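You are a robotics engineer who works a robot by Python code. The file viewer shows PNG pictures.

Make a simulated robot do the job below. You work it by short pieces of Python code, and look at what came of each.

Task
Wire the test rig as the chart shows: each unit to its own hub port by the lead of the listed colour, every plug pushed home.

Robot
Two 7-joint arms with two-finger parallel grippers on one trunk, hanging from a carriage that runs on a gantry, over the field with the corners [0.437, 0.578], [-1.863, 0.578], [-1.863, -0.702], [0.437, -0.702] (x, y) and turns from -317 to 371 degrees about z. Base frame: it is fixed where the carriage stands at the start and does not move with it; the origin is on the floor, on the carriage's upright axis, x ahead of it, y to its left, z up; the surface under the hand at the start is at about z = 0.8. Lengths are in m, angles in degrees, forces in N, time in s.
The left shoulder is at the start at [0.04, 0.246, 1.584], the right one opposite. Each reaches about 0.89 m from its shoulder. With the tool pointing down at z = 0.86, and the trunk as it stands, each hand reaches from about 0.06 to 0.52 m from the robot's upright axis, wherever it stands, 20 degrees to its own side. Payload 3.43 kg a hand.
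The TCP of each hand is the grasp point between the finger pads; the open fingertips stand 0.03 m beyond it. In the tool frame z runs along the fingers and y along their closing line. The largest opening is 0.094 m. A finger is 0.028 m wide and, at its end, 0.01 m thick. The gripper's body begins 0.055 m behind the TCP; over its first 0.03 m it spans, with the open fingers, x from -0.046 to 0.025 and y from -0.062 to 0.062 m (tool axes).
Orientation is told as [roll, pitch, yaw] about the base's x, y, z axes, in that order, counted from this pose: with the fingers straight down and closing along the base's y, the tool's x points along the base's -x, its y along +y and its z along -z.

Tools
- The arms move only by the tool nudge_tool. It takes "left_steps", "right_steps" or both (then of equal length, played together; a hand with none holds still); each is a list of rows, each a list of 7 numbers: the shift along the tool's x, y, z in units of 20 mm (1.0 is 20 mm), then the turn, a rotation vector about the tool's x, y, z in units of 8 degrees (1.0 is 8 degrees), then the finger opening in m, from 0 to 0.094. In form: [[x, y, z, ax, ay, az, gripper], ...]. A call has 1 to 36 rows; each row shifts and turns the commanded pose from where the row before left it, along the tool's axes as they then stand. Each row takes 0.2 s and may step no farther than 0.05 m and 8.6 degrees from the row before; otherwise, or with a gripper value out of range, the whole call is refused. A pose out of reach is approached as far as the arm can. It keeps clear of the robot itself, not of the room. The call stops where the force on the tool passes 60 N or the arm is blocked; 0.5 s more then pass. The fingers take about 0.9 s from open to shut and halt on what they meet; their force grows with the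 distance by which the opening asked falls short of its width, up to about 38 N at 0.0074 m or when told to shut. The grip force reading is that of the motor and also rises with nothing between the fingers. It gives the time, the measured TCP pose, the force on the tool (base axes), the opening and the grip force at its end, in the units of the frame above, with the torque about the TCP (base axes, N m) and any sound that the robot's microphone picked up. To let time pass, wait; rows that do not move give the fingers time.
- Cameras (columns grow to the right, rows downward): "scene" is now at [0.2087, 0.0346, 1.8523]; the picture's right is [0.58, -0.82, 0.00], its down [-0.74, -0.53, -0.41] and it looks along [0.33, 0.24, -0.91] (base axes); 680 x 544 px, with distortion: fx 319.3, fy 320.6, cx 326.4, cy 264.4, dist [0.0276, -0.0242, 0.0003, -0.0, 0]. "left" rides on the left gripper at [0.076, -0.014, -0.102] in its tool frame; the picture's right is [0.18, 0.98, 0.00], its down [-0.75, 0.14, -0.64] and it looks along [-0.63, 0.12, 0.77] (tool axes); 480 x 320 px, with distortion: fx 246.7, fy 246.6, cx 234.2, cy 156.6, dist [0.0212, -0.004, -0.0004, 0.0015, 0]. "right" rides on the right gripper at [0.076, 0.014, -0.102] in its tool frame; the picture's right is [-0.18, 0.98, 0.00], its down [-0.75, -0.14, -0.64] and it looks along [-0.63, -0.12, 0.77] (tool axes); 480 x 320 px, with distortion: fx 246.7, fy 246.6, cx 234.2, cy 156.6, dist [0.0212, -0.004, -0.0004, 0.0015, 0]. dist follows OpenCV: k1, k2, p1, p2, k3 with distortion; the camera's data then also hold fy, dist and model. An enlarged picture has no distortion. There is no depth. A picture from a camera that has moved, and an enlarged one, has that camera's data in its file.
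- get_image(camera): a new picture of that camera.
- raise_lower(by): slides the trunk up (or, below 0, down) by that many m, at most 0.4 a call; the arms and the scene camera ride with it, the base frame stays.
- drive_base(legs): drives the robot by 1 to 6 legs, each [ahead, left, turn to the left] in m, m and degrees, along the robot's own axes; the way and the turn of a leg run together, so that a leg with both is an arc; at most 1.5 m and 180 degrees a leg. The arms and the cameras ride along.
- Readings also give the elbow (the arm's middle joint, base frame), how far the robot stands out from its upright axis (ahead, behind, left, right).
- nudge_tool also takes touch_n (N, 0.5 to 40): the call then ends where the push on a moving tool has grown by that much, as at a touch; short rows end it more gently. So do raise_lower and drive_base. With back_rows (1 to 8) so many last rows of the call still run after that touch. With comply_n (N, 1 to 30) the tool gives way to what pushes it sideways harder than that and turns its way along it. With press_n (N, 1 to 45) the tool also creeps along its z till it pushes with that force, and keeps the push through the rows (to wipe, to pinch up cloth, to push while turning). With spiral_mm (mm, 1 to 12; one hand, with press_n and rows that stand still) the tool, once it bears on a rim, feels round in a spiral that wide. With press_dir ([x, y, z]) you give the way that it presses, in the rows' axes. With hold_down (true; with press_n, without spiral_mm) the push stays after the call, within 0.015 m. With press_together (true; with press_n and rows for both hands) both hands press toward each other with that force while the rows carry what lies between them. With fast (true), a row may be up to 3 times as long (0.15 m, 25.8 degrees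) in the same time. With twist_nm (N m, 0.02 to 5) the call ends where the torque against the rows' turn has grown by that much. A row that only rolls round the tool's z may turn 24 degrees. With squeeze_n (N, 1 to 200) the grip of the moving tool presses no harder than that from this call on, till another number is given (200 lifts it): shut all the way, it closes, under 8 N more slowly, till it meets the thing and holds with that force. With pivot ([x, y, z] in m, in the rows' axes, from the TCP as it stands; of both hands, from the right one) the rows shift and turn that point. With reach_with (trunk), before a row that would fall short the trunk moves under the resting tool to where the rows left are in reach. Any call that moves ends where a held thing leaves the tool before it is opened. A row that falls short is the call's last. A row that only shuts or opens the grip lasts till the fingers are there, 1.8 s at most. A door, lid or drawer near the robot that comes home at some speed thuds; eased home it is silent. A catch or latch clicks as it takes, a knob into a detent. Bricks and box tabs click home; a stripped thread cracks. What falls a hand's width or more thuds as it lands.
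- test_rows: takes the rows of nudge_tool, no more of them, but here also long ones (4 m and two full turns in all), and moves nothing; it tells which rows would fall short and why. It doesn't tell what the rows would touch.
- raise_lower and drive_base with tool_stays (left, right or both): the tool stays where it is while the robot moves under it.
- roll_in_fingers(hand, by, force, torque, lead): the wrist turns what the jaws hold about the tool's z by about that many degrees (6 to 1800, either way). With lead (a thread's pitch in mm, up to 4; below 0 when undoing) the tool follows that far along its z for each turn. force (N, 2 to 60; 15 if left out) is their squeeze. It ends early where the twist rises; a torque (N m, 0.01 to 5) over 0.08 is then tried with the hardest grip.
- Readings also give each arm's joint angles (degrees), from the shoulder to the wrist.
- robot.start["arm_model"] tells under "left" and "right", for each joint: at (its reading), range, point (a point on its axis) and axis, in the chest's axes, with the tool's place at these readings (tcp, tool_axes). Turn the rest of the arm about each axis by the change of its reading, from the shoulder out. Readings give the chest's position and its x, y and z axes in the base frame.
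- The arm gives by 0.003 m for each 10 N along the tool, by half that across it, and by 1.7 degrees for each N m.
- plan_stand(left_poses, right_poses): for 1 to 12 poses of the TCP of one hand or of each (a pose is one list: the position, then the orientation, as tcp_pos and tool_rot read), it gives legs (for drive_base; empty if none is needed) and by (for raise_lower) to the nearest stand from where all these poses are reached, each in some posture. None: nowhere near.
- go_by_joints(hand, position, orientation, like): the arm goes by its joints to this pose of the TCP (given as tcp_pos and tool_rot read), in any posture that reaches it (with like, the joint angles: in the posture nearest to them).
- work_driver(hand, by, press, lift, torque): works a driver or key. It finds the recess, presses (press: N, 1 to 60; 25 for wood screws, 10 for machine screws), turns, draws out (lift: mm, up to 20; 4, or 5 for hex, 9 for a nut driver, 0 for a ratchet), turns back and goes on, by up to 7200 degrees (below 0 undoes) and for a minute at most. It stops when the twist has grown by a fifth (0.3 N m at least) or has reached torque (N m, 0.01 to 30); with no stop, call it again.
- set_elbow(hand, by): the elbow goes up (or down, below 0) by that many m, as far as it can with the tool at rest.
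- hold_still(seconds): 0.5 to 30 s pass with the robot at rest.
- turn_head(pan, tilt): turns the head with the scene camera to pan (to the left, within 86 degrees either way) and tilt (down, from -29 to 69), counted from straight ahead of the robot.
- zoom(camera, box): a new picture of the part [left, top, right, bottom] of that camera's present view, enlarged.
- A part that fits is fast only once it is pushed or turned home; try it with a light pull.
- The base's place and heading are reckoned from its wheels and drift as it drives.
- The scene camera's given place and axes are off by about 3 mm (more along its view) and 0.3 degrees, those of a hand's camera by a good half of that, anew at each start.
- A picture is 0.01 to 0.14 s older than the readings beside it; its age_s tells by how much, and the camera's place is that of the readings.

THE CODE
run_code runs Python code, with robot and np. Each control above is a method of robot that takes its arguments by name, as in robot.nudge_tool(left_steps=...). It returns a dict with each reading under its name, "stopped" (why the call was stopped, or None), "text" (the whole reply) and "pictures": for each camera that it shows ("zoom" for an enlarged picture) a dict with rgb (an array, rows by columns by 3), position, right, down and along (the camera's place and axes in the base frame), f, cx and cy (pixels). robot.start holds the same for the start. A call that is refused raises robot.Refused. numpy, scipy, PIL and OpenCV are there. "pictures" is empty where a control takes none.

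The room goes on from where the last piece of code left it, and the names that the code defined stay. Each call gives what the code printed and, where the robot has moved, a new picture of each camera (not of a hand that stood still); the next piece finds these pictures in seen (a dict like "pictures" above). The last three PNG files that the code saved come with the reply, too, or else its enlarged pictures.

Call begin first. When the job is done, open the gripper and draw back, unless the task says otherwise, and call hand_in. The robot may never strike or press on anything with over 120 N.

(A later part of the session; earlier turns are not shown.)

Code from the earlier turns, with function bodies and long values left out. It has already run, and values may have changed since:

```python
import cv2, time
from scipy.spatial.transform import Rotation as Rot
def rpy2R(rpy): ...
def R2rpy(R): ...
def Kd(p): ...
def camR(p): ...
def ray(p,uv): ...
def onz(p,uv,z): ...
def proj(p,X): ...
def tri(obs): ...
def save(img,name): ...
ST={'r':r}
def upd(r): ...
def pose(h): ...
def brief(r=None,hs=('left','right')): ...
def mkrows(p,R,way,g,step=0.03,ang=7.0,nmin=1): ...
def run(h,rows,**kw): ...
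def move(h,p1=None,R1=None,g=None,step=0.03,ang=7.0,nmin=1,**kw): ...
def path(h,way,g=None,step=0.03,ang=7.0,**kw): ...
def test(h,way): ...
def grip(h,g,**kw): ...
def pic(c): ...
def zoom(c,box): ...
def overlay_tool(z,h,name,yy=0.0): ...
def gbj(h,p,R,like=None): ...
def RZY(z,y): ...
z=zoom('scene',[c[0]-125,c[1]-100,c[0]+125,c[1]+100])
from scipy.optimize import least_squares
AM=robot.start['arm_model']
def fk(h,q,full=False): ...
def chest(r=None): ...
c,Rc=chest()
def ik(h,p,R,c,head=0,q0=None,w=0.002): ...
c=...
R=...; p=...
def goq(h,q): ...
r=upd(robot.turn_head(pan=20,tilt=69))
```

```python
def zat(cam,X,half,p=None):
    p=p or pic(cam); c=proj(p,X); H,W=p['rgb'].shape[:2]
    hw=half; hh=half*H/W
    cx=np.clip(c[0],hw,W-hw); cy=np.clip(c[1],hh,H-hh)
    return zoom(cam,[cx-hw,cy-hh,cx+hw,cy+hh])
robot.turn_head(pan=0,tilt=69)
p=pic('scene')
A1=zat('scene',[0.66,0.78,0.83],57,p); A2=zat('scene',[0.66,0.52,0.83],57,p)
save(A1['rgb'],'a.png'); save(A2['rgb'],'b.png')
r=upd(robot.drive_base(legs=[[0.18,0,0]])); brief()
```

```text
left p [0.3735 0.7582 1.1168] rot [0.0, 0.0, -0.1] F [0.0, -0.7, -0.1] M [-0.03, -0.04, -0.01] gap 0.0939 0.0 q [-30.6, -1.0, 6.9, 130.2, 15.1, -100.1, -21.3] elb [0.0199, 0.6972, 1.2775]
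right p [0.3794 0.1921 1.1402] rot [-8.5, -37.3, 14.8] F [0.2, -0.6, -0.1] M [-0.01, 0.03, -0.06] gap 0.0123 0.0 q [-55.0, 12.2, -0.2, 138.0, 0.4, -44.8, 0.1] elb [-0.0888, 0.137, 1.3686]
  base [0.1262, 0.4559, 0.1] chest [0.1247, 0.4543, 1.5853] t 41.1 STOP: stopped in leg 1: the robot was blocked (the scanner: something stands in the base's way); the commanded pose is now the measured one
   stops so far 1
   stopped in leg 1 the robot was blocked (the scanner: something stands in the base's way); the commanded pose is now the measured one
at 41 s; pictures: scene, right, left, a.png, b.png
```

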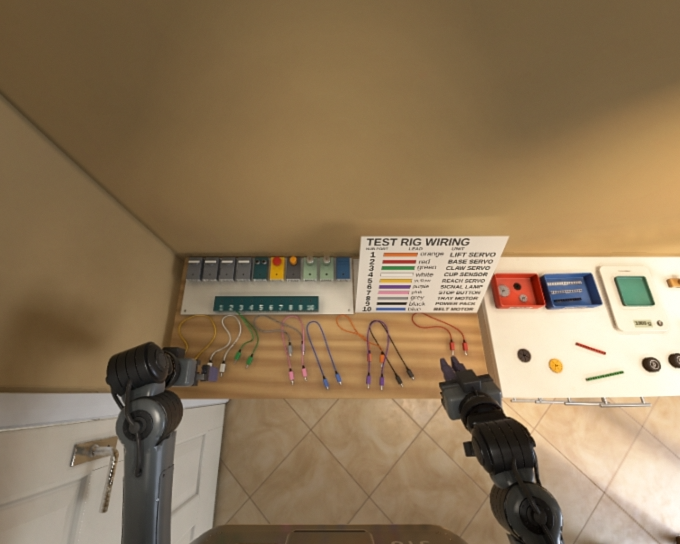

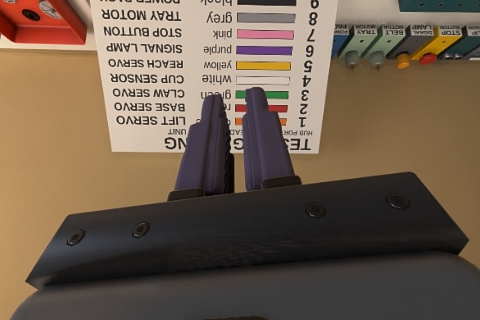

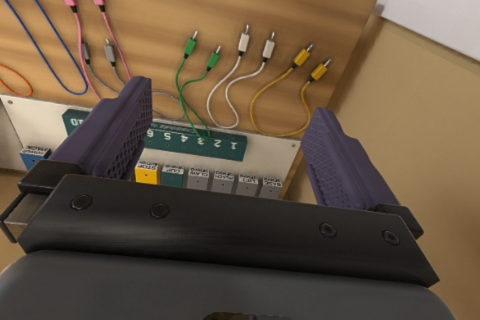

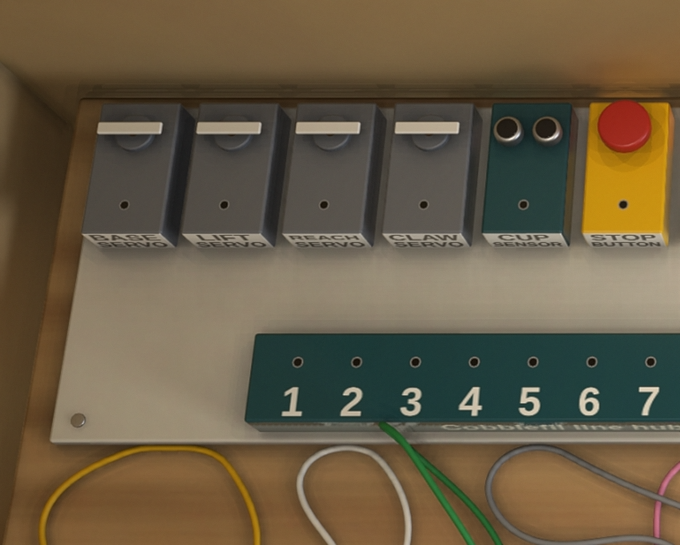

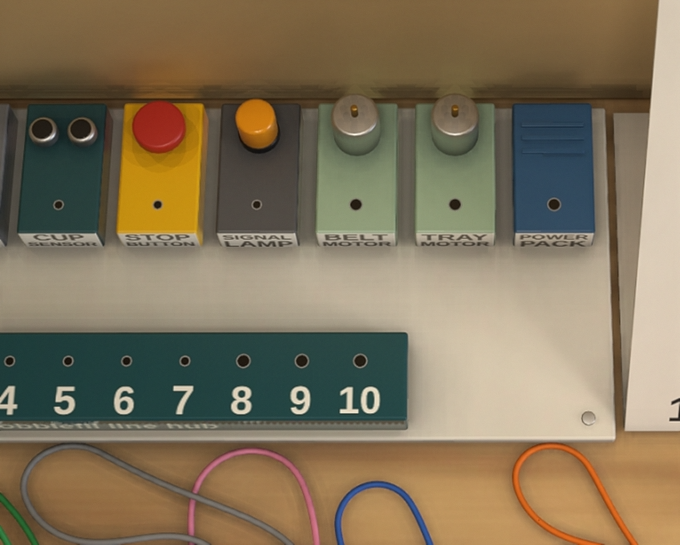

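```python
for hd,cy in ((0,0.45),(-30,0.5),(-50,0.55)):
  for cz in (1.42,1.5,1.56):
    c=np.array([0.125,cy,cz]); print(c,hd)
    for nm,p,R in [('pick45',[0.40,0.6,0.845],rpy2R([0,45,0])),('pick55',[0.41,0.6,0.84],rpy2R([0,55,0])),('hub',[0.6,0.6,0.89],rpy2R([0,-40,0])),('unit',[0.68,0.9,0.89],rpy2R([0,-40,0])),('unit',[0.68,0.41,0.89],rpy2R([0,-40,0]))]:
        print('  ',nm,ik('left',p,R,c,hd))
w=[([0.42,0.65,1.05],rpy2R([0,0,0])),([0.42,0.58,0.93],rpy2R([0,20,0]))]
print(test('left',w))
```

```text
[0.125 0.45  1.42 ] 0
   pick45 (array([  -3.,   -6.,   -7.,   79.,    0., -115.,   10.]), 0.0218, 6.7, array([0.18, 0.65, 1.08]))
   pick55 (array([  10.,   -8.,   -4.,   56.,    0., -115.,    9.]), 0.0452, 5.6, array([0.25, 0.65, 1.09]))
   hub (array([-10.,   2., -20.,  98.,  21., -47.,  -1.]), 0.0, 0.0, array([0.14, 0.7 , 1.08]))
   unit (array([  6.,  16.,  19.,  75., -32., -40.,  14.]), 0.0, 0.0, array([0.23, 0.8 , 1.1 ]))
   unit (array([ 12., -19., -31.,  62.,  38., -39.,  -4.]), 0.0, 0.0, array([0.26, 0.57, 1.12]))
[0.125 0.45  1.5  ] 0
   pick45 (array([   6.,   -7.,   -7.,   57.,    3., -108.,    6.]), 0.0, 0.0, array([0.23, 0.65, 1.17]))
   pick55 (array([  18.,   -8.,   -3.,   34.,    3., -107.,    6.]), 0.0, 0.0, array([0.3 , 0.65, 1.19]))
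   hub (array([ -8.,  -2., -16.,  82.,  15., -34.,   1.]), 0.0, 0.0, array([0.15, 0.68, 1.16]))
   unit (array([ 10.,  17.,  13.,  56., -24., -27.,   8.]), 0.0, 0.0, array([0.25, 0.8 , 1.19]))
   unit (array([ 19., -23., -21.,  39.,  30., -22.,   1.]), 0.0, 0.0, array([0.29, 0.55, 1.22]))
[0.125 0.45  1.56 ] 0
   pick45 (array([ 18.,  -7.,  -4.,  27.,   2., -91.,   6.]), 0.0, 0.0, array([0.3 , 0.65, 1.25]))
   pick55 (array([ 28.,  -7.,  -1.,  10.,  -0., -88.,   8.]), 0.018, 4.9, array([0.35, 0.65, 1.28]))
   hub (array([ -3.,  -4., -13.,  67.,  13., -24.,   1.]), 0.0, 0.0, array([0.18, 0.66, 1.22]))
   unit (array([ 20.,  18.,   9.,  32., -20., -12.,   2.]), 0.0, 0.0, array([0.3 , 0.8 , 1.27]))
   unit (array([ 37., -18., -96.,  10.,   1., -27.,  96.]), 0.0108, 1.1, array([0.35, 0.56, 1.31]))
[0.125 0.5   1.42 ] -30
   pick45 (array([ -18.,  -15.,   18.,   98.,    0., -115.,   11.]), 0.0127, 5.3, array([0.18, 0.66, 1.1 ]))
   pick55 (array([ -13.,  -14.,   22.,   89.,    0., -115.,   10.]), 0.03, 11.0, array([0.21, 0.65, 1.09]))
   hub (array([-28.,  -2.,  -2., 112.,  30., -43.,   1.]), 0.0, 0.0, array([0.16, 0.75, 1.11]))
   unit (array([-26.,  12.,  47.,  94., -34., -33.,  30.]), 0.0, 0.0, array([0.22, 0.84, 1.12]))
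   unit (array([  3., -10., -15.,  82.,  50., -42.,  -6.]), 0.0, 0.0, array([0.29, 0.61, 1.09]))
[0.125 0.5   1.5  ] -30
   pick45 (array([ -10.,  -10.,   17.,   77.,   10., -108.,    2.]), 0.0, 0.0, array([0.23, 0.67, 1.16]))
   pick55 (array([  -2.,   -8.,   20.,   64.,   10., -113.,    1.]), 0.0, 0.0, array([0.28, 0.66, 1.16]))
   hub (array([-24.,  -3.,   0.,  96.,  24., -32.,   8.]), 0.0, 0.0, array([0.18, 0.73, 1.18]))
   unit (array([-23.,  15.,  39.,  78., -24., -23.,  24.]), 0.0, 0.0, array([0.24, 0.84, 1.19]))
   unit (array([  5., -11., -11.,  65.,  40., -31.,   5.]), 0.0, 0.0, array([0.3 , 0.6 , 1.17]))
[0.125 0.5   1.56 ] -30
   pick45 (array([ -3.,  -8.,  21.,  59.,   7., -97.,   3.]), 0.0, 0.0, array([0.27, 0.66, 1.22]))
   pick55 (array([  7.,  -4.,  25.,  39.,   6., -99.,   3.]), 0.0, 0.0, array([0.34, 0.65, 1.23]))
   hub (array([-19.,  -4.,   2.,  82.,  21., -23.,  11.]), 0.0, 0.0, array([0.2 , 0.72, 1.23]))
   unit (array([-18.,  18.,  33.,  63., -18., -13.,  21.]), 0.0, 0.0, array([0.28, 0.83, 1.25]))
   unit (array([ 12., -12.,  -6.,  47.,  34., -19.,  11.]), 0.0, 0.0, array([0.33, 0.58, 1.24]))
[0.125 0.55  1.42 ] -50
   pick45 (array([ -20.,  -23.,   34.,  103.,    6., -115.,    7.]), 0.0065, 2.8, array([0.19, 0.67, 1.11]))
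   pick55 (array([ -15.,  -23.,   40.,   96.,    1., -115.,    8.]), 0.0229, 9.3, array([0.21, 0.65, 1.11]))
   hub (array([-36., -11.,   9., 117.,  34., -39.,   4.]), 0.0, 0.0, array([0.18, 0.77, 1.13]))
   unit (array([-42.,   1.,  58., 100., -29., -26.,  38.]), 0.0, 0.0, array([0.23, 0.86, 1.16]))
   unit (array([ -2.,  -8.,  -3.,  91.,  56., -42.,  -5.]), 0.0, 0.0, array([0.31, 0.63, 1.08]))
[0.125 0.55  1.5  ] -50
   pick45 (array([ -14.,  -18.,   35.,   84.,   15., -107.,   -1.]), 0.0, 0.0, array([0.24, 0.66, 1.18]))
   pick55 (array([  -8.,  -13.,   38.,   72.,   15., -113.,   -3.]), 0.0, 0.0, array([0.28, 0.66, 1.17]))
   hub (array([-32.,  -9.,  11., 101.,  28., -30.,  13.]), 0.0, 0.0, array([0.21, 0.76, 1.2 ]))
   unit (array([-38.,   4.,  51.,  84., -20., -17.,  32.]), 0.0, 0.0, array([0.25, 0.86, 1.22]))
   unit (array([ -0.,  -7.,  -0.,  75.,  45., -34.,   9.]), 0.0, 0.0, array([0.32, 0.63, 1.16]))
[0.125 0.55  1.56 ] -50
   pick45 (array([ -7., -15.,  40.,  67.,  10., -96.,   0.]), 0.0, 0.0, array([0.28, 0.65, 1.23]))
   pick55 (array([  -0.,   -8.,   43.,   52.,   10., -101.,   -1.]), 0.0, 0.0, array([0.33, 0.64, 1.22]))
   hub (array([-26.,  -8.,  12.,  87.,  25., -22.,  17.]), 0.0, 0.0, array([0.23, 0.74, 1.25]))
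   unit (array([-33.,   9.,  45.,  69., -14.,  -9.,  30.]), 0.0, 0.0, array([0.29, 0.85, 1.27]))
   unit (array([  4.,  -7.,   3.,  59.,  39., -25.,  17.]), 0.0, 0.0, array([0.34, 0.61, 1.23]))
every row is in reach
at 41 s; pictures: scene
```

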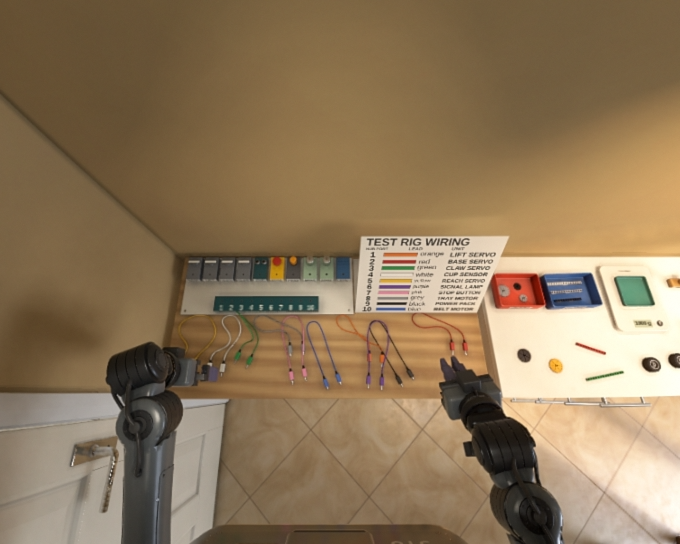

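```python
r=upd(robot.raise_lower(by=-0.04))
r=path('left',[([0.42,0.65,1.05],rpy2R([0,0,0])),([0.40,0.50,0.90],rpy2R([0,10,0]))]); brief(hs=['left'])
V1=pic('left')
B1=zat('left',[0.36,0.47,0.812],70,V1); save(B1['rgb'],'a.png')
B2=zat('left',[0.39,0.55,0.812],70,V1); save(B2['rgb'],'b.png')
```

```text
left p [0.4006 0.4994 0.9008] rot [0.0, 9.9, 0.2] F [0.4, 0.3, 0.2] M [-0.02, 0.0, 0.0] gap 0.0939 0.0 q [-8.6, -2.5, -31.8, 81.7, 14.4, -84.0, 17.7] elb [0.1402, 0.6716, 1.2118]
  base [0.1262, 0.4559, 0.1] chest [0.1249, 0.4567, 1.5468] t 45.3 STOP: None
   left joints allow a turn about the tool's z of [350.0, -70.0]
   stops so far 1
at 45 s; pictures: scene, right, left, a.png, b.png
```

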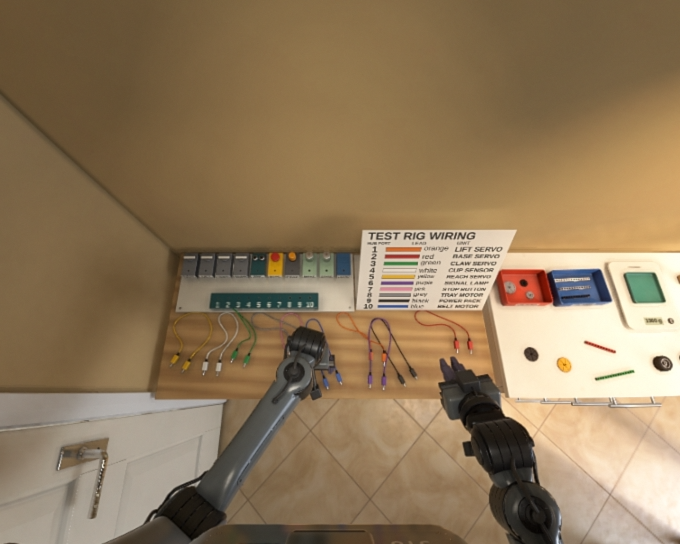

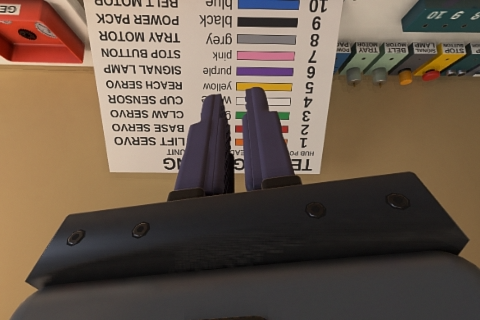

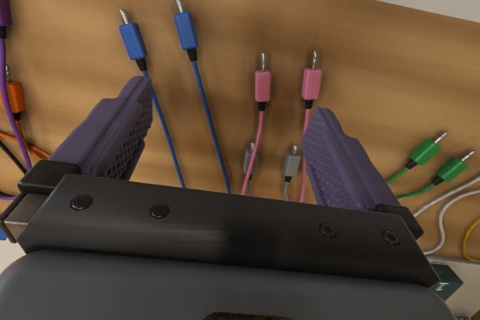

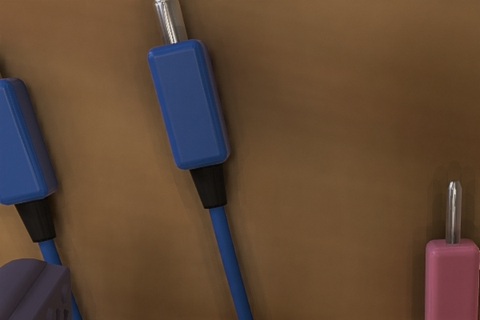

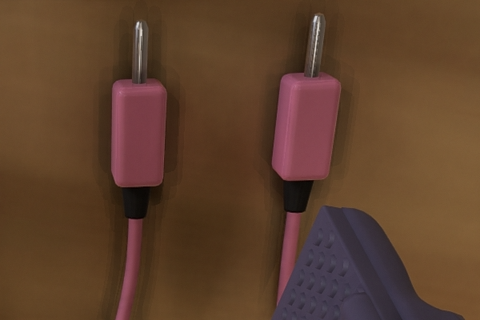

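```python
r=move('left',[0.38,0.52,0.89],rpy2R([0,0,80])); brief(hs=['left'])
V2=pic('left')
B3=zat('left',[0.39,0.55,0.812],60,V2); save(B3['rgb'],'a.png')
r=move('left',[0.375,0.50,0.88],rpy2R([0,20,0])); brief(hs=['left'])
V3=pic('left')
B4=zat('left',[0.365,0.45,0.812],60,V3); save(B4['rgb'],'b.png')
B5=zat('left',[0.39,0.55,0.812],60,V3); save(B5['rgb'],'c.png')
```

```text
left p [0.3819 0.5215 0.8901] rot [0.3, -0.2, 79.8] F [0.1, -0.1, -0.1] M [0.03, 0.04, 0.03] gap 0.0939 0.1 q [-18.2, -9.4, -27.2, 85.2, 45.2, -66.6, 61.1] elb [0.089, 0.6312, 1.2206]
  base [0.1262, 0.4559, 0.1] chest [0.125, 0.4554, 1.5441] t 48.3 STOP: None
   left joints allow a turn about the tool's z of [360.0, 0.0]
   stops so far 1
left p [0.3735 0.5003 0.8815] rot [0.0, 19.8, 0.2] F [0.3, -0.6, 0.1] M [-0.01, 0.0, 0.0] gap 0.0939 0.1 q [-8.2, -5.8, -25.8, 75.6, 5.6, -88.5, 20.9] elb [0.1434, 0.6531, 1.206]
  base [0.1262, 0.4559, 0.1] chest [0.1249, 0.4554, 1.5441] t 51.2 STOP: None
   left joints allow a turn about the tool's z of [340.0, -70.0]
   stops so far 1
at 51 s; pictures: scene, left, a.png, b.png, c.png
```

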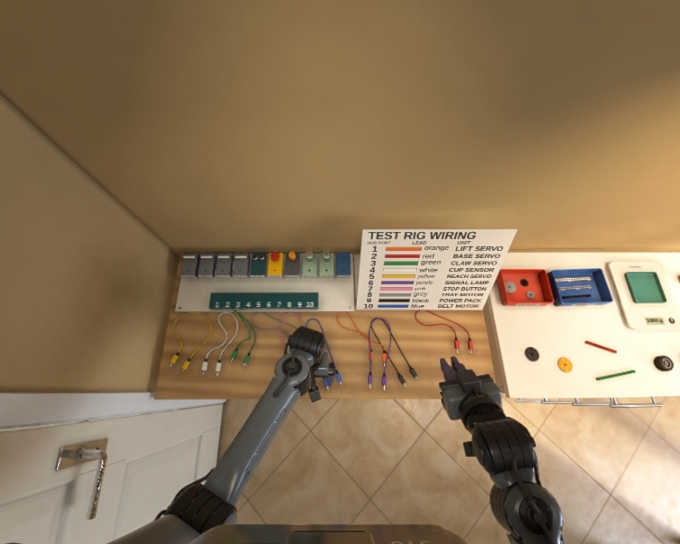

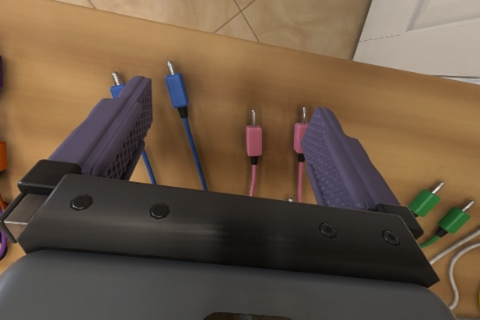

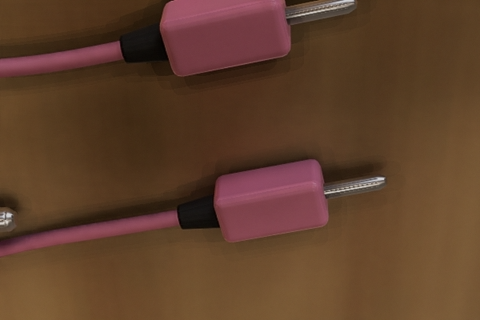

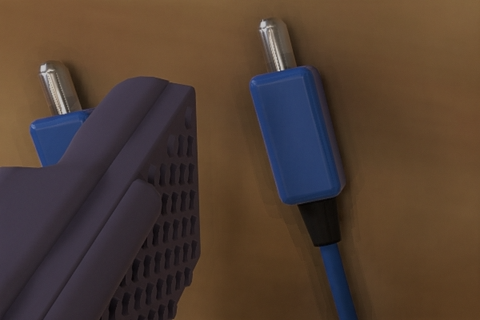

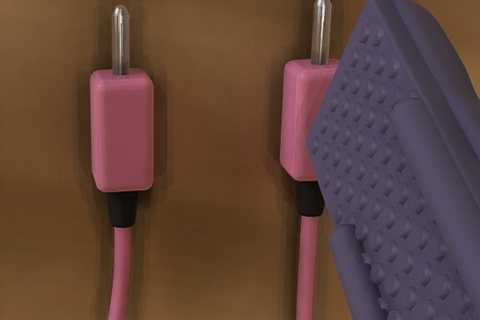

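```python
print('tip',tri([(B2,(141,21)),(B3,(386,180)),(B5,(120,6))]))
print('boot end',tri([(B2,(135,217)),(B3,(178,217)),(B5,(122,226))]))
print('tip2',tri([(B2,(319,14)),(B3,(357,4))]))
print('boot2',tri([(B2,(295,211)),(B3,(121,50)),(B5,(310,215))]))
for z in (0.812,):
    print('pin base',onz(B3,(325,190),0.815),'body rear',onz(B3,(215,213),0.815))
    print('top corners',onz(B5,[(97,75),(152,72),(101,192),(153,190)],0.821))
    print('blue tip',onz(B4,(270,18),0.815),'boot',onz(B4,(327,244),0.815),'top',onz(B4,[(250,78),(305,69),(284,205),(338,195)],0.821))
r=move('left',[0.40,0.66,0.88],rpy2R([0,0,0]),g=0.0)
r=move('left',[0.38,0.66,0.852])
r=move('left',[0.38,0.66,0.83],step=0.002,touch_n=3); brief(hs=['left'])
r=upd(robot.hold_still(seconds=0.6)); brief(hs=['left'])
r=move('left',[0.38,0.66,0.88])
```

```text
tip (array([0.3598, 0.5107, 0.8738]), [array([12. , 18.7]), array([ 59.2, -35.2]), array([ 7.6, 45.1])])
boot end (array([0.3897, 0.5167, 0.8747]), [array([9.4, 9.9]), array([ 44.3, -31.7]), array([ 4.6, 37.9])])
tip2 (array([0.3595, 0.5976, 0.655 ]), [array([-34.3, -22.7]), array([-15.4,  44.5])])
boot2 (array([0.4453, 0.6223, 0.6536]), [array([-21. ,  -2.7]), array([-10.2,  57.3]), array([-26.2, -23.7])])
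pin base [0.3723 0.5554 0.815 ] body rear [0.3955 0.5613 0.815 ]
top corners [[0.3752 0.5157 0.821 ]
 [0.373  0.5259 0.821 ]
 [0.3982 0.5211 0.821 ]
 [0.3962 0.5312 0.821 ]]
blue tip [0.3396 0.4539 0.815 ] boot [0.3775 0.4678 0.815 ] top [[0.3496 0.4525 0.821 ]
 [0.3466 0.4615 0.821 ]
 [0.3703 0.4601 0.821 ]
 [0.367  0.4694 0.821 ]]
STOPPED stopped in row 11 (left hand): the force on the tool changed by as much as was asked; the commanded pose now lies on the row's line, as far along as the tool got
left p [0.3805 0.6597 0.8301] rot [-0.3, -0.1, 0.0] F [0.0, 0.4, -0.5] M [0.0, -0.03, -0.02] gap 0.0 29.6 q [-19.5, 4.9, -11.2, 82.5, -2.3, -62.2, 14.2] elb [0.0794, 0.7252, 1.2163]
  base [0.1263, 0.4559, 0.1] chest [0.125, 0.4554, 1.5442] t 56.8 STOP: stopped in row 11 (left hand): the force on the tool changed by as much as was asked; the commanded pose now lies on the row's line, as far along as the tool got
   left joints allow a turn about the tool's z of [320.0, -60.0]
   stops so far 1
   stopped in row 11 (left hand) the force on the tool changed by as much as was asked; the commanded pose now lies on the row's line, as far along as the tool got
left p [0.3803 0.6599 0.8301] rot [-0.3, -0.1, 0.0] F [0.13, -0.1, 0.49] M [0.02, 0.01, -0.01] gap 0.0 29.4 q [-19.6, 4.9, -11.2, 82.5, -2.3, -62.2, 14.2] elb [0.0794, 0.7252, 1.2163]
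  base [0.1262, 0.4559, 0.1] chest [0.125, 0.4554, 1.5442] t 57.4 STOP: None
   stops so far 1
at 58 s; pictures: scene, left
```

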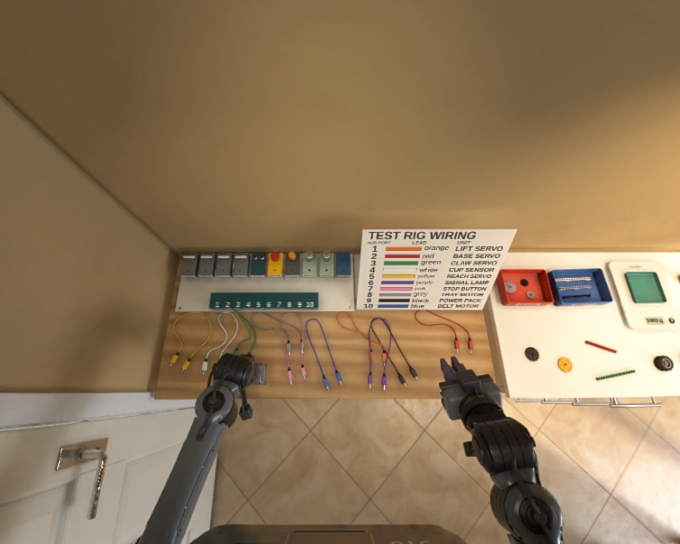

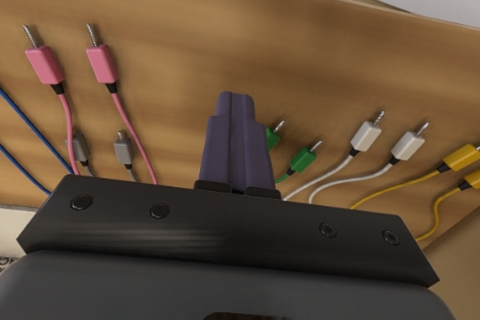

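```python
print('tip',tri([(B2,(141,21)),(B3,(357,4)),(B5,(120,6))]))
print('boot end',tri([(B2,(135,217)),(B3,(121,50)),(B5,(122,226))]))
print('tip2',tri([(B2,(319,14)),(B3,(386,180))]))
print('boot2',tri([(B2,(295,211)),(B3,(178,217)),(B5,(310,215))]))
print('pin base',onz(B3,(325,190),0.806),'body rear',onz(B3,(215,213),0.806))
print('top corners',onz(B5,[(97,75),(152,72),(101,192),(153,190)],0.812))
print('blue tip',onz(B4,(270,18),0.806),'boot',onz(B4,(327,244),0.806),'top',onz(B4,[(250,78),(305,69),(284,205),(338,195)],0.812))
r=move('left',[0.5,0.66,0.96],rpy2R([0,0,0]),g=0.094)
SV=[]
for y in (0.80,0.65,0.52):
    r=move('left',[0.63,y,0.95],rpy2R([0,-10,0])); 
    SV.append(pic('left'))
brief(hs=['left'])
for i,n in enumerate('abc'): save(cv2.resize(SV[i]['rgb'],None,fx=2,fy=2,interpolation=cv2.INTER_CUBIC),n+'.png')
```

```text
tip (array([0.3656, 0.5213, 0.7987]), [array([2.3, 2.2]), array([ 4.6, -4.2]), array([0.2, 2.7])])
boot end (array([0.4137, 0.5316, 0.7983]), [array([1.9, 2.7]), array([ 4. , -3.5]), array([-0.3,  1.3])])
tip2 (array([0.3569, 0.5633, 0.7973]), [array([1.2, 3.6]), array([ 3.1, -2.4])])
boot2 (array([0.405 , 0.5742, 0.7966]), [array([1.1, 2.2]), array([ 2.5, -2.1]), array([-0.2,  0.6])])
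pin base [0.3719 0.5612 0.806 ] body rear [0.3962 0.5673 0.806 ]
top corners [[0.3772 0.5172 0.812 ]
 [0.3749 0.5278 0.812 ]
 [0.4013 0.5228 0.812 ]
 [0.3992 0.5334 0.812 ]]
blue tip [0.3398 0.4523 0.806 ] boot [0.3795 0.4668 0.806 ] top [[0.3503 0.4507 0.812 ]
 [0.3471 0.4602 0.812 ]
 [0.3721 0.4588 0.812 ]
 [0.3685 0.4685 0.812 ]]
left p [0.6291 0.5202 0.9494] rot [-0.1, -10.1, 0.0] F [-1.1, 0.6, -0.4] M [0.01, -0.02, 0.0] gap 0.0936 0.0 q [13.9, -5.2, -25.4, 66.0, 9.9, -71.3, 16.4] elb [0.2728, 0.6572, 1.2242]
  base [0.1262, 0.4559, 0.1] chest [0.1249, 0.4556, 1.5442] t 64.4 STOP: None
   left joints allow a turn about the tool's z of [340.0, -30.0]
   stops so far 1
at 64 s; pictures: scene, left, a.png, b.png, c.png
```

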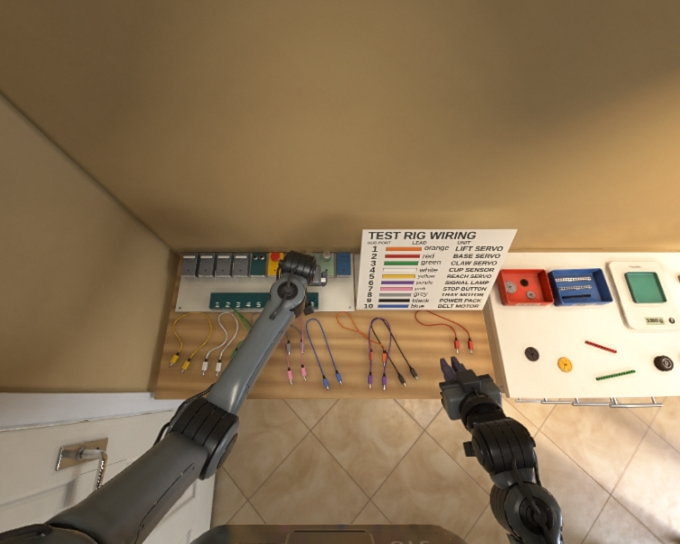

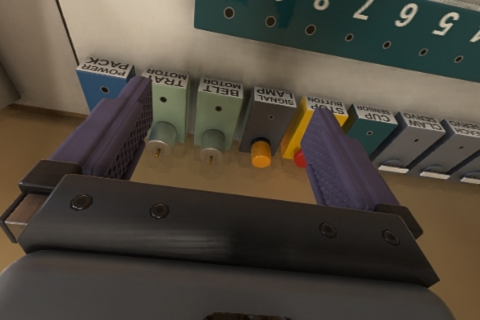

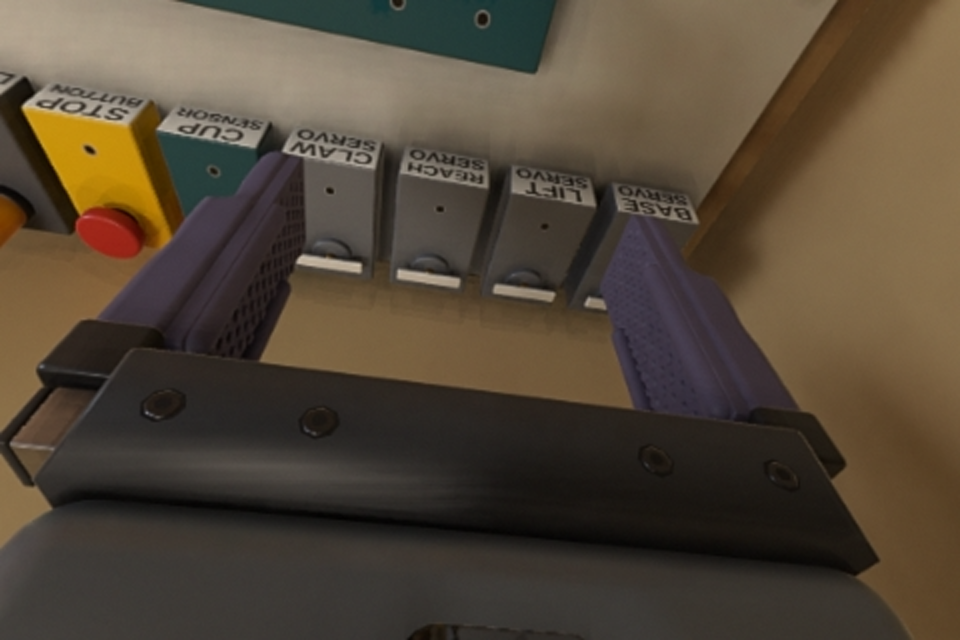

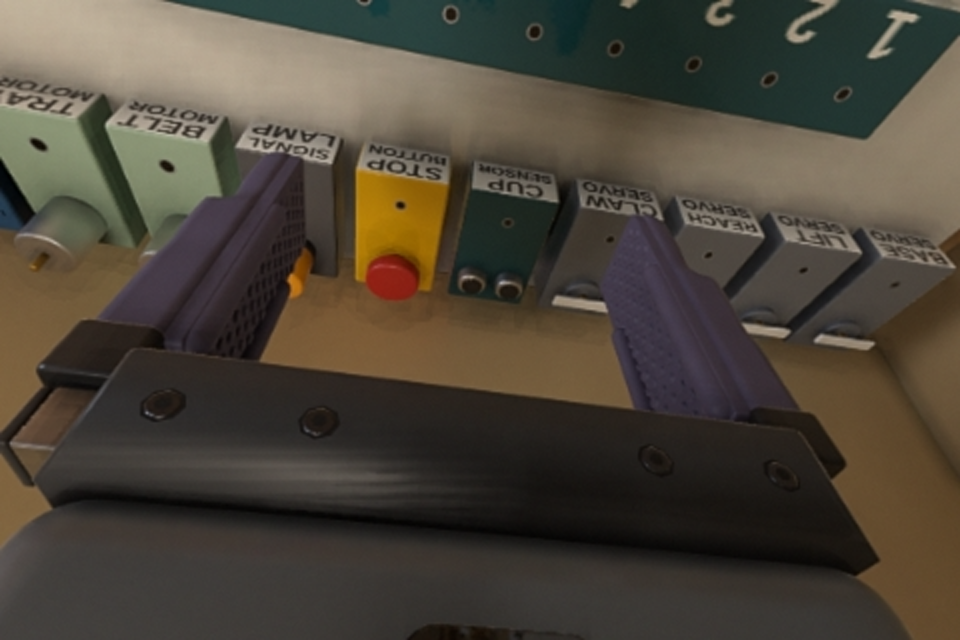

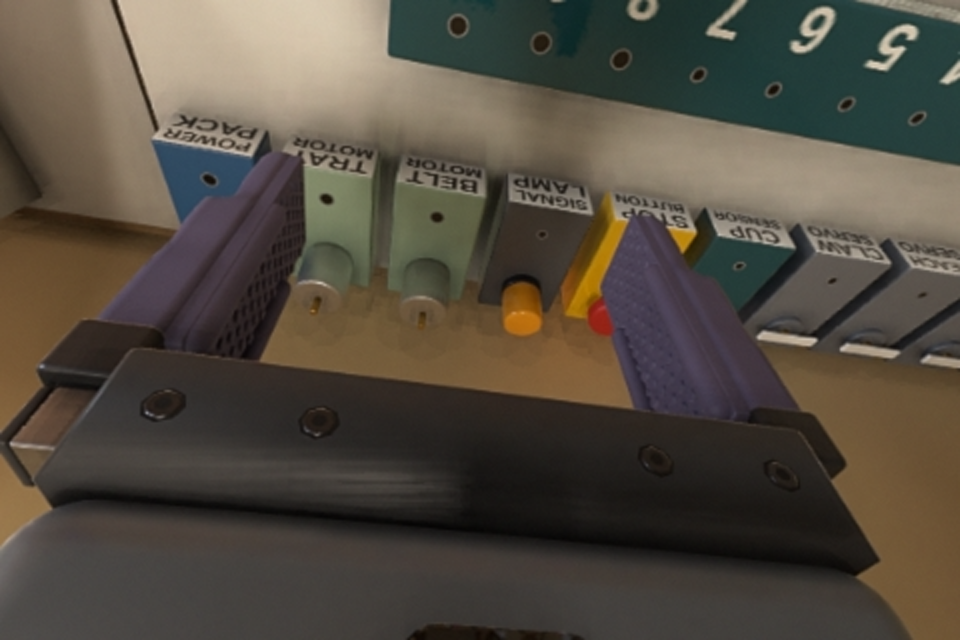

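```python
h=lambda u,v:((u-0.5)/2,(v-0.5)/2)
print('hub1',tri([(SV[0],h(483,18)),(SV[1],h(843,94))]))
print('hub4',tri([(SV[2],h(917,118)),(SV[1],h(615,48))]))
print('hub6',tri([(SV[2],h(773,90)),(SV[1],h(451,14))]))
print('lift',tri([(SV[0],h(544,227)),(SV[1],h(803,270))]))
print('cup',tri([(SV[0],h(213,171)),(SV[1],h(507,222)),(SV[2],h(739,266))]))
print('belt',tri([(SV[1],h(167,165)),(SV[2],h(437,217))]))
print('tray',tri([(SV[1],h(38,144)),(SV[2],h(327,199))]))
print('motor tip',tri([(SV[1],h(33,268)),(SV[2],h(314,312))]))
print('stop btn',tri([(SV[0],h(109,234)),(SV[1],h(392,279))]))
del h
```

```text
hub1 (array([0.6067, 0.7947, 0.8369]), [array([-0.2,  1.3]), array([ 0.6, -1.1])])
hub4 (array([0.6087, 0.7009, 0.8335]), [array([-0.1,  0.1]), array([ 0. , -0.2])])
hub6 (array([0.6091, 0.6369, 0.8331]), [array([-0. ,  0.1]), array([ 0. , -0.1])])
lift (array([0.6969, 0.846 , 0.8369]), [array([-0.1,  0.4]), array([ 0.1, -0.3])])
cup (array([0.6979, 0.6797, 0.8355]), [array([0.2, 0.6]), array([-0.4, -0.3]), array([ 0.4, -0.2])])
belt (array([0.7   , 0.5128, 0.8335]), [array([-0. ,  0.2]), array([ 0. , -0.1])])
tray (array([0.6998, 0.4573, 0.8343]), [array([-0.,  0.]), array([ 0., -0.])])
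motor tip (array([0.7422, 0.4574, 0.8735]), [array([ 0. , -0.1]), array([-0. ,  0.1])])
stop btn (array([0.7382, 0.6251, 0.8494]), [array([-0.1,  0.4]), array([ 0.1, -0.4])])
at 64 s; pictures: none, as the robot has not moved
```

```python
UN=['BASE','LIFT','REACH','CLAW','CUP','STOP','SIGNAL','BELT','TRAY','POWER']
SK={}
for i in range(10):
    SK['h%d'%(i+1)]=np.array([0.6075+0.0003*i,0.7965-0.032*i,0.834])
    SK[UN[i]]=np.array([0.6965+0.0004*i,0.9015-0.0555*i,0.835])
BIG={'h8','h9','h10','BELT','TRAY','POWER'}
def ortho(p,xr,yr,z,s):
    # picture: up = +x, left = +y
    xs=np.arange(xr[1],xr[0],-s); ys=np.arange(yr[1],yr[0],-s)
    X,Y=np.meshgrid(xs,ys,indexing='ij')
    P=np.stack([X,Y,np.full_like(X,z)],-1).reshape(-1,3)
    K,d=Kd(p); C=(P-p['position'])@camR(p); x=C[:,0]/C[:,2]; y=C[:,1]/C[:,2]; r2=x*x+y*y
    k=1+d[0]*r2+d[1]*r2*r2+d[4]*r2**3
    xd=x*k+2*d[2]*x*y+d[3]*(r2+2*x*x); yd=y*k+d[2]*(r2+2*y*y)+2*d[3]*x*y
    u=(K[0,0]*xd+K[0,2]).reshape(X.shape).astype(np.float32); v=(K[1,1]*yd+K[1,2]).reshape(X.shape).astype(np.float32)
    return cv2.remap(np.ascontiguousarray(p['rgb']),u,v,cv2.INTER_CUBIC)
def findhole(p,X,big,rng=0.005):
    s=0.0001; w=rng+0.005
    im=ortho(p,(X[0]-w,X[0]+w),(X[1]-w,X[1]+w),X[2],s)
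    g=cv2.cvtColor(im,cv2.COLOR_RGB2GRAY).astype(np.float32)
    r0=29 if big else 19
    yy,xx=np.mgrid[-42:43,-42:43]; rr=np.hypot(xx,yy)
    T=np.where(rr<r0,-1.,0); ring=(rr>=r0+1)&(rr<r0+8); T[ring]=-T.sum()/ring.sum()
    m=cv2.matchTemplate(g,T.astype(np.float32),cv2.TM_CCORR)/np.pi/r0**2
    _,sc,_,loc=cv2.minMaxLoc(m)
    c=(loc[0]+42,loc[1]+42)
    Xn=np.array([X[0]+w-c[1]*s,X[1]+w-c[0]*s,X[2]])
    im=im.copy(); cv2.circle(im,c,r0+3,(0,255,0),1)
    return Xn,sc,im
# mask of the gripper in the hand picture (open fingers)
def visible(uv,gap=0.094):
    u,v=uv
    if u<14 or u>466 or v<12 or v>165: return False
    polyL=np.array([(125,65),(162,70),(162,175),(20,175),(45,150),(90,90)]); polyR=np.array([(292,100),(335,98),(365,135),(410,200),(292,200)])
    return all(cv2.pointPolygonTest(pp.astype(np.float32),(float(u),float(v)),False)<0 for pp in (polyL,polyR))
OBS=[]
def survey():
    p=pic('left'); P,R=pose('left'); tiles=[]
    for n,X in SK.items():
        if (X-p['position'])@p['along']<0.05 or np.linalg.norm(X-p['position'])>0.3: continue
        uv=proj(p,X)
        if not visible(uv): continue
        z=zat('left',X,36,p)
        Xn,sc,im=findhole(z,X,n in BIG)
        OBS.append(dict(n=n,z={k:v for k,v in z.items() if k!='rgb'},uv=proj(z,Xn),sc=sc,view=len(VIEWS),Xn=Xn))
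        im=cv2.resize(im,(100,100),interpolation=cv2.INTER_AREA); cv2.putText(im,'%s %d'%(n,sc),(1,10),0,0.35,(255,255,0)); tiles.append(im)
    VIEWS.append((P,R)); return tiles
def sheet(tiles,name,nc=10):
    while len(tiles)%nc: tiles=tiles+[np.zeros_like(tiles[0])]
    save(np.vstack([np.hstack(tiles[i:i+nc]) for i in range(0,len(tiles),nc)]),name)
VIEWS=[]; T=[]
for P,rp in [([0.62,0.50,0.93],[0,0,0]),([0.62,0.62,0.93],[0,0,0]),([0.62,0.74,0.93],[0,0,0]),([0.62,0.83,0.93],[0,0,0]),([0.60,0.80,0.91],[0,-35,0]),([0.60,0.66,0.91],[0,-35,0]),([0.60,0.52,0.91],[0,-35,0])]:
    r=move('left',P,rpy2R(rp)); T+=survey()
sheet(T,'a.png'); brief(hs=['left'])
```

```text
left p [0.6018 0.5207 0.9081] rot [0.0, -34.6, -0.3] F [0.2, 0.7, 0.2] M [-0.03, -0.02, -0.02] gap 0.0936 0.0 q [-1.2, -10.0, -21.1, 68.8, 24.4, -34.4, -2.5] elb [0.1855, 0.6322, 1.2092]
  base [0.1262, 0.4559, 0.1] chest [0.125, 0.4555, 1.5442] t 73.4 STOP: None
   left joints allow a turn about the tool's z of [340.0, 0.0]
   stops so far 1
at 73 s; pictures: scene, left, a.png
```

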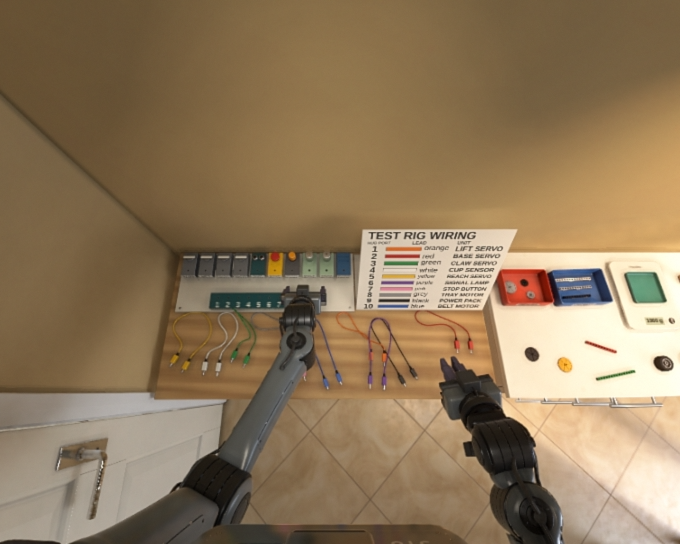

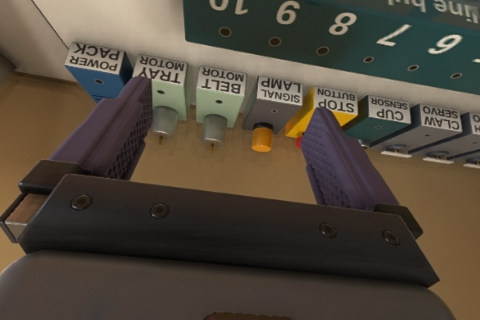

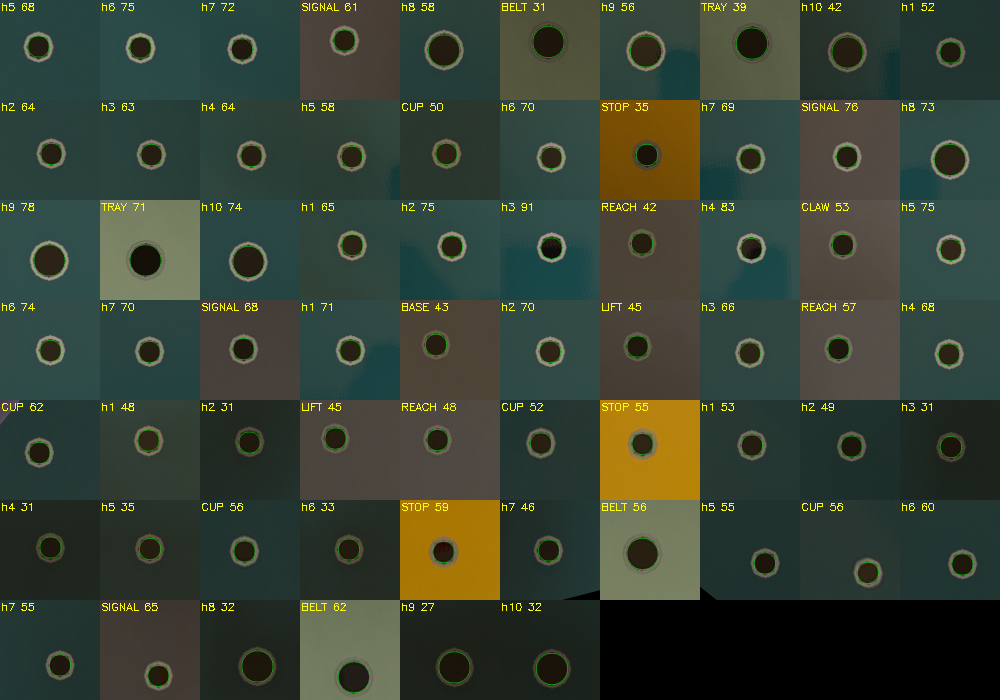

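```python
T=[]
for P,rp in [([0.63,0.60,0.94],[0,0,60]),([0.63,0.72,0.94],[0,0,70]),([0.63,0.62,0.94],[0,0,-60]),([0.63,0.5,0.94],[0,10,-40]),([0.63,0.66,0.95],[0,20,0]),([0.64,0.45,0.93],[0,-15,0]),([0.64,0.87,0.93],[0,-15,0])]:
    r=move('left',P,rpy2R(rp)); robot.hold_still(seconds=0.5); r=upd(robot.hold_still(seconds=0.5)); T+=survey()
sheet(T,'a.png'); brief(hs=['left'])
def corr(z,c):
    R=camR(z); R2=R@Rot.from_rotvec(c[3:6]).as_matrix(); o=dict(z)
    o['position']=z['position']+R@c[:3]; o['right'],o['down'],o['along']=R2.T; return o
names=list(SK)
def model(x):
    out={}
    for i in range(10):
        out['h%d'%(i+1)]=np.array([x[0]+x[2]*i,x[1]-x[3]*i,x[4]])
        out[UN[i]]=np.array([x[5]+x[2]*i*0.0555/0.032,x[6]-x[7]*i,x[8]])
    return out
def res(x,perview=False):
    M=model(x); out=[]
    for o in OBS:
        z=corr(o['z'],x[9:15]); X=M[o['n']]
        if perview: z['position']=z['position']+x[15+3*o['view']:18+3*o['view']]
        d=np.linalg.norm(X-z['position'])
        out.append((proj(z,X)-o['uv'])/z['f']*d*1000)
    out=np.concatenate(out)
    pri=np.r_[x[9:12]/0.003,x[12:15]/0.005]*0.3
    if perview: pri=np.r_[pri,x[15:]/0.001*0.2]
    return np.r_[out,pri]
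x0=np.r_[0.6075,0.7965,0.0003,0.032,0.834,0.6965,0.9015,0.0555,0.835,np.zeros(6)]
s=least_squares(res,x0,loss='soft_l1',f_scale=0.5,x_scale=0.001); print(s.x)
rr=s.fun[:2*len(OBS)].reshape(-1,2)
for v in range(len(VIEWS)):
    m=[i for i,o in enumerate(OBS) if o['view']==v]; print(v,len(m),rr[m].mean(0),rr[m].std(0))
```

```text
left p [0.6395 0.8688 0.9289] rot [-0.1, -15.1, 0.0] F [-0.35, 0.12, -0.31] M [0.01, 0.02, 0.01] gap 0.0936 0.0 q [12.3, 12.7, 15.0, 61.2, -26.0, -59.1, 8.0] elb [0.2664, 0.7849, 1.2308]
  base [0.1262, 0.4559, 0.1] chest [0.1255, 0.4551, 1.5437] t 96.7 STOP: None
   stops so far 1
[ 0.6097  0.798   0.0001  0.032   0.8341  0.7006  0.9061  0.056   0.8338  0.002   0.0022  0.0013  0.0046 -0.0037  0.0002]
0 9 [-0.7242 -1.2861] [0.2996 0.2202]
1 14 [-0.145  1.394] [0.1815 0.1309]
2 10 [0.2892 0.0299] [0.1258 0.0846]
3 8 [0.1244 1.2483] [0.2753 0.3422]
4 6 [-0.0529 -1.6026] [0.2858 0.1253]
5 10 [-0.105  -0.9652] [0.267  0.0945]
6 9 [0.0541 1.4648] [0.0909 0.0678]
7 8 [0.166  0.6774] [0.0557 0.1064]
8 6 [ 0.1402 -1.2713] [0.2836 0.3986]
9 6 [-0.3945  0.2674] [0.3816 0.1041]
10 6 [ 0.4884 -1.4074] [0.092  0.3242]
11 7 [-0.1019 -1.0293] [0.5848 0.1096]
12 7 [0.0934 0.1831] [0.2247 0.1328]
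13 3 [ 0.1101 -0.0693] [0.1244 0.0294]
at 97 s; pictures: scene, left, a.png
```

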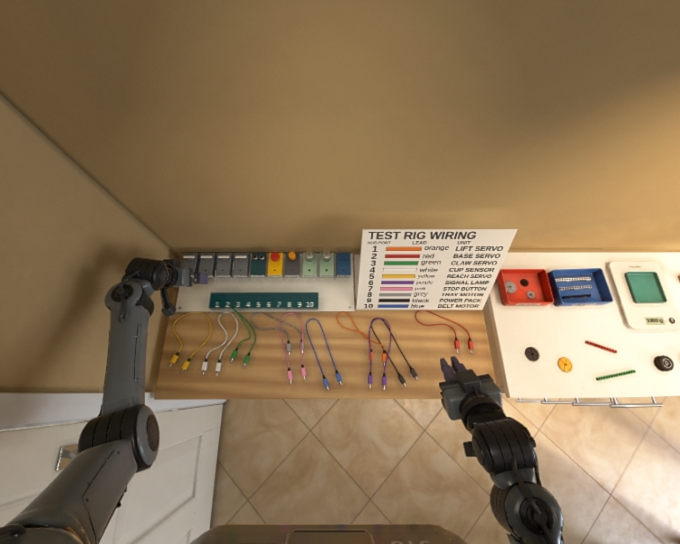

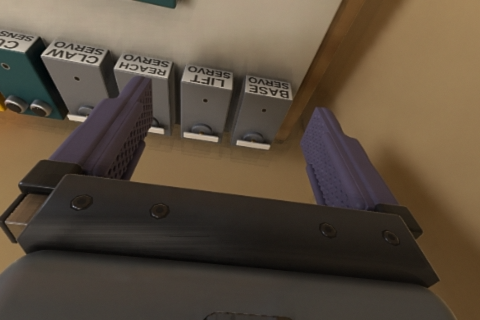

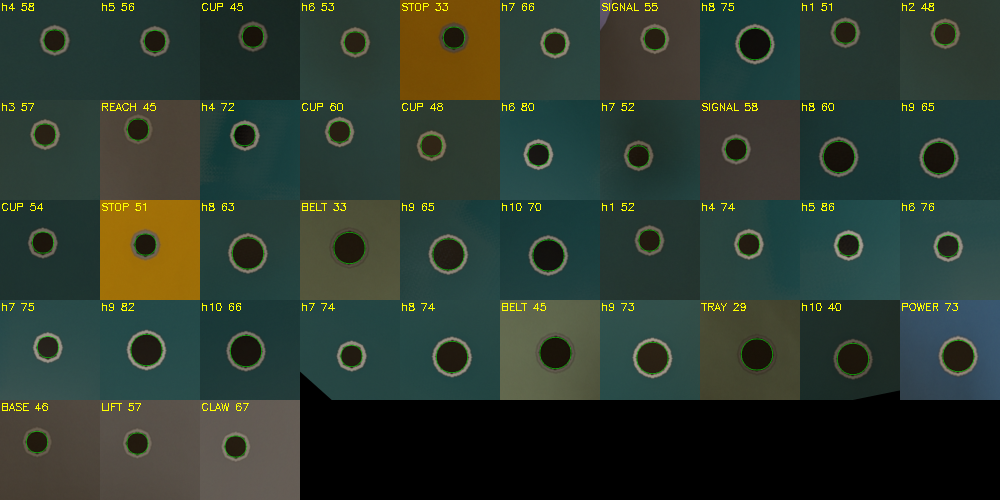

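```python
NV=len(VIEWS)
def res2(x):
    M=model(x); out=[]
    for o in OBS:
        z=corr(o['z'],x[9:15]); X=M[o['n']]; e=x[15+6*o['view']:21+6*o['view']]
        P,R=VIEWS[o['view']]; W=P-R[:,2]*0.19
        X=W+Rot.from_rotvec(e[3:]).apply(X-W)+e[:3]
        d=np.linalg.norm(X-z['position'])
        out.append((proj(z,X)-o['uv'])/z['f']*d*1000/0.12)
    e=x[15:].reshape(-1,6)
    return np.r_[np.concatenate(out),x[9:12]/0.002,x[12:15]/0.003,(e[:,:3]/0.0008).ravel(),(e[:,3:]/0.003).ravel()]
s2=least_squares(res2,np.r_[s.x,np.zeros(6*NV)],x_scale=0.001,max_nfev=8); print(np.round(s2.x[:15],5), s2.fun[:2*len(OBS)].std()*0.12)
print(s2.x[15:].reshape(-1,6)*1000)
CC=s2.x[9:15].copy(); SK=model(s2.x)
r=move('left',[0.55,0.7,1.0],rpy2R([0,0,0]),g=0.03)
r=move('left',[0.42,0.6,0.93],rpy2R([0,10,0]))
z=zoom('left',[174,55,294,135]); P,R=pose('left'); gap=ST['r']['left_finger_gap']
im=cv2.resize(z['rgb'],None,fx=2,fy=2,interpolation=cv2.INTER_CUBIC)
def line(im,z,A,B,col,k=2):
    a,b=(proj(z,np.array([A,B]))+0.5)*k-0.5
    cv2.line(im,tuple(np.round(a*16).astype(int).tolist()),tuple(np.round(b*16).astype(int).tolist()),col,1,cv2.LINE_AA,4)
for zz,col in ((z,(255,0,0)),(corr(z,CC),(0,255,0))):
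    for sg in (-1,1):
        q=[P+R@np.array(v) for v in [(0.014,sg*gap/2,0.0),(0.014,sg*gap/2,0.03),(0.014,sg*(gap/2+0.01),0.03),(0.014,sg*(gap/2+0.01),0.0),(-0.014,sg*gap/2,0.03),(-0.014,sg*gap/2,0.0)]]
        for i,j in ((0,1),(1,2),(2,3),(1,4),(4,5)): line(im,zz,q[i],q[j],col)
save(im,'a.png'); brief(hs=['left'])
```

```text
[ 0.6095  0.7984  0.0001  0.032   0.8338  0.7004  0.9065  0.056   0.8339  0.0021  0.0009  0.0008  0.0001 -0.0027 -0.0005] 0.04723369646596387
[[-0.2462  0.4013  1.5792  0.5469 -1.6628  0.0972]
 [-0.6745 -0.338  -0.6012  0.9046  1.452   1.2167]
 [-0.1145 -0.3104 -0.4096 -0.1782 -0.7271  0.6883]
 [-0.7574 -0.3124 -0.0068  0.5189  1.331  -0.6244]
 [-0.2302  0.3569  0.9779 -0.2802 -1.4839 -0.5238]
 [ 0.6261  0.4553  0.1973 -0.9696  0.0311  0.1781]
 [ 0.0525  0.2062 -1.0454 -0.9053  2.361  -1.2219]
 [ 0.2522 -0.7367 -0.1157 -0.6117  1.3791 -0.0145]
 [ 0.4157  0.7019 -0.3647  0.6056  0.3266  0.3578]
 [-0.0397  0.196   0.6389  1.9327 -0.8425 -0.131 ]
 [ 0.5396 -0.4926 -0.0261 -0.265  -1.3232 -0.3104]
 [ 0.3018  0.5448 -0.7291 -0.8055 -2.1056  0.1749]
 [-0.3892 -0.2569  0.4462 -0.4766  0.6513  0.0111]
 [ 0.2584 -0.4177 -0.5387  0.2247 -0.1711  0.3947]]
left p [0.4187 0.5993 0.9282] rot [0.0, 10.1, 0.1] F [0.2, 0.1, 0.5] M [-0.03, 0.03, -0.01] gap 0.0297 0.2 q [-12.9, 0.5, -11.7, 92.9, -19.8, -90.0, 31.6] elb [0.118, 0.6962, 1.208]
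  base [0.1262, 0.4559, 0.1] chest [0.1256, 0.4552, 1.5437] t 100.1 STOP: None
   left joints allow a turn about the tool's z of [260.0, -230.0]
   stops so far 1
at 100 s; pictures: scene, left, a.png
```

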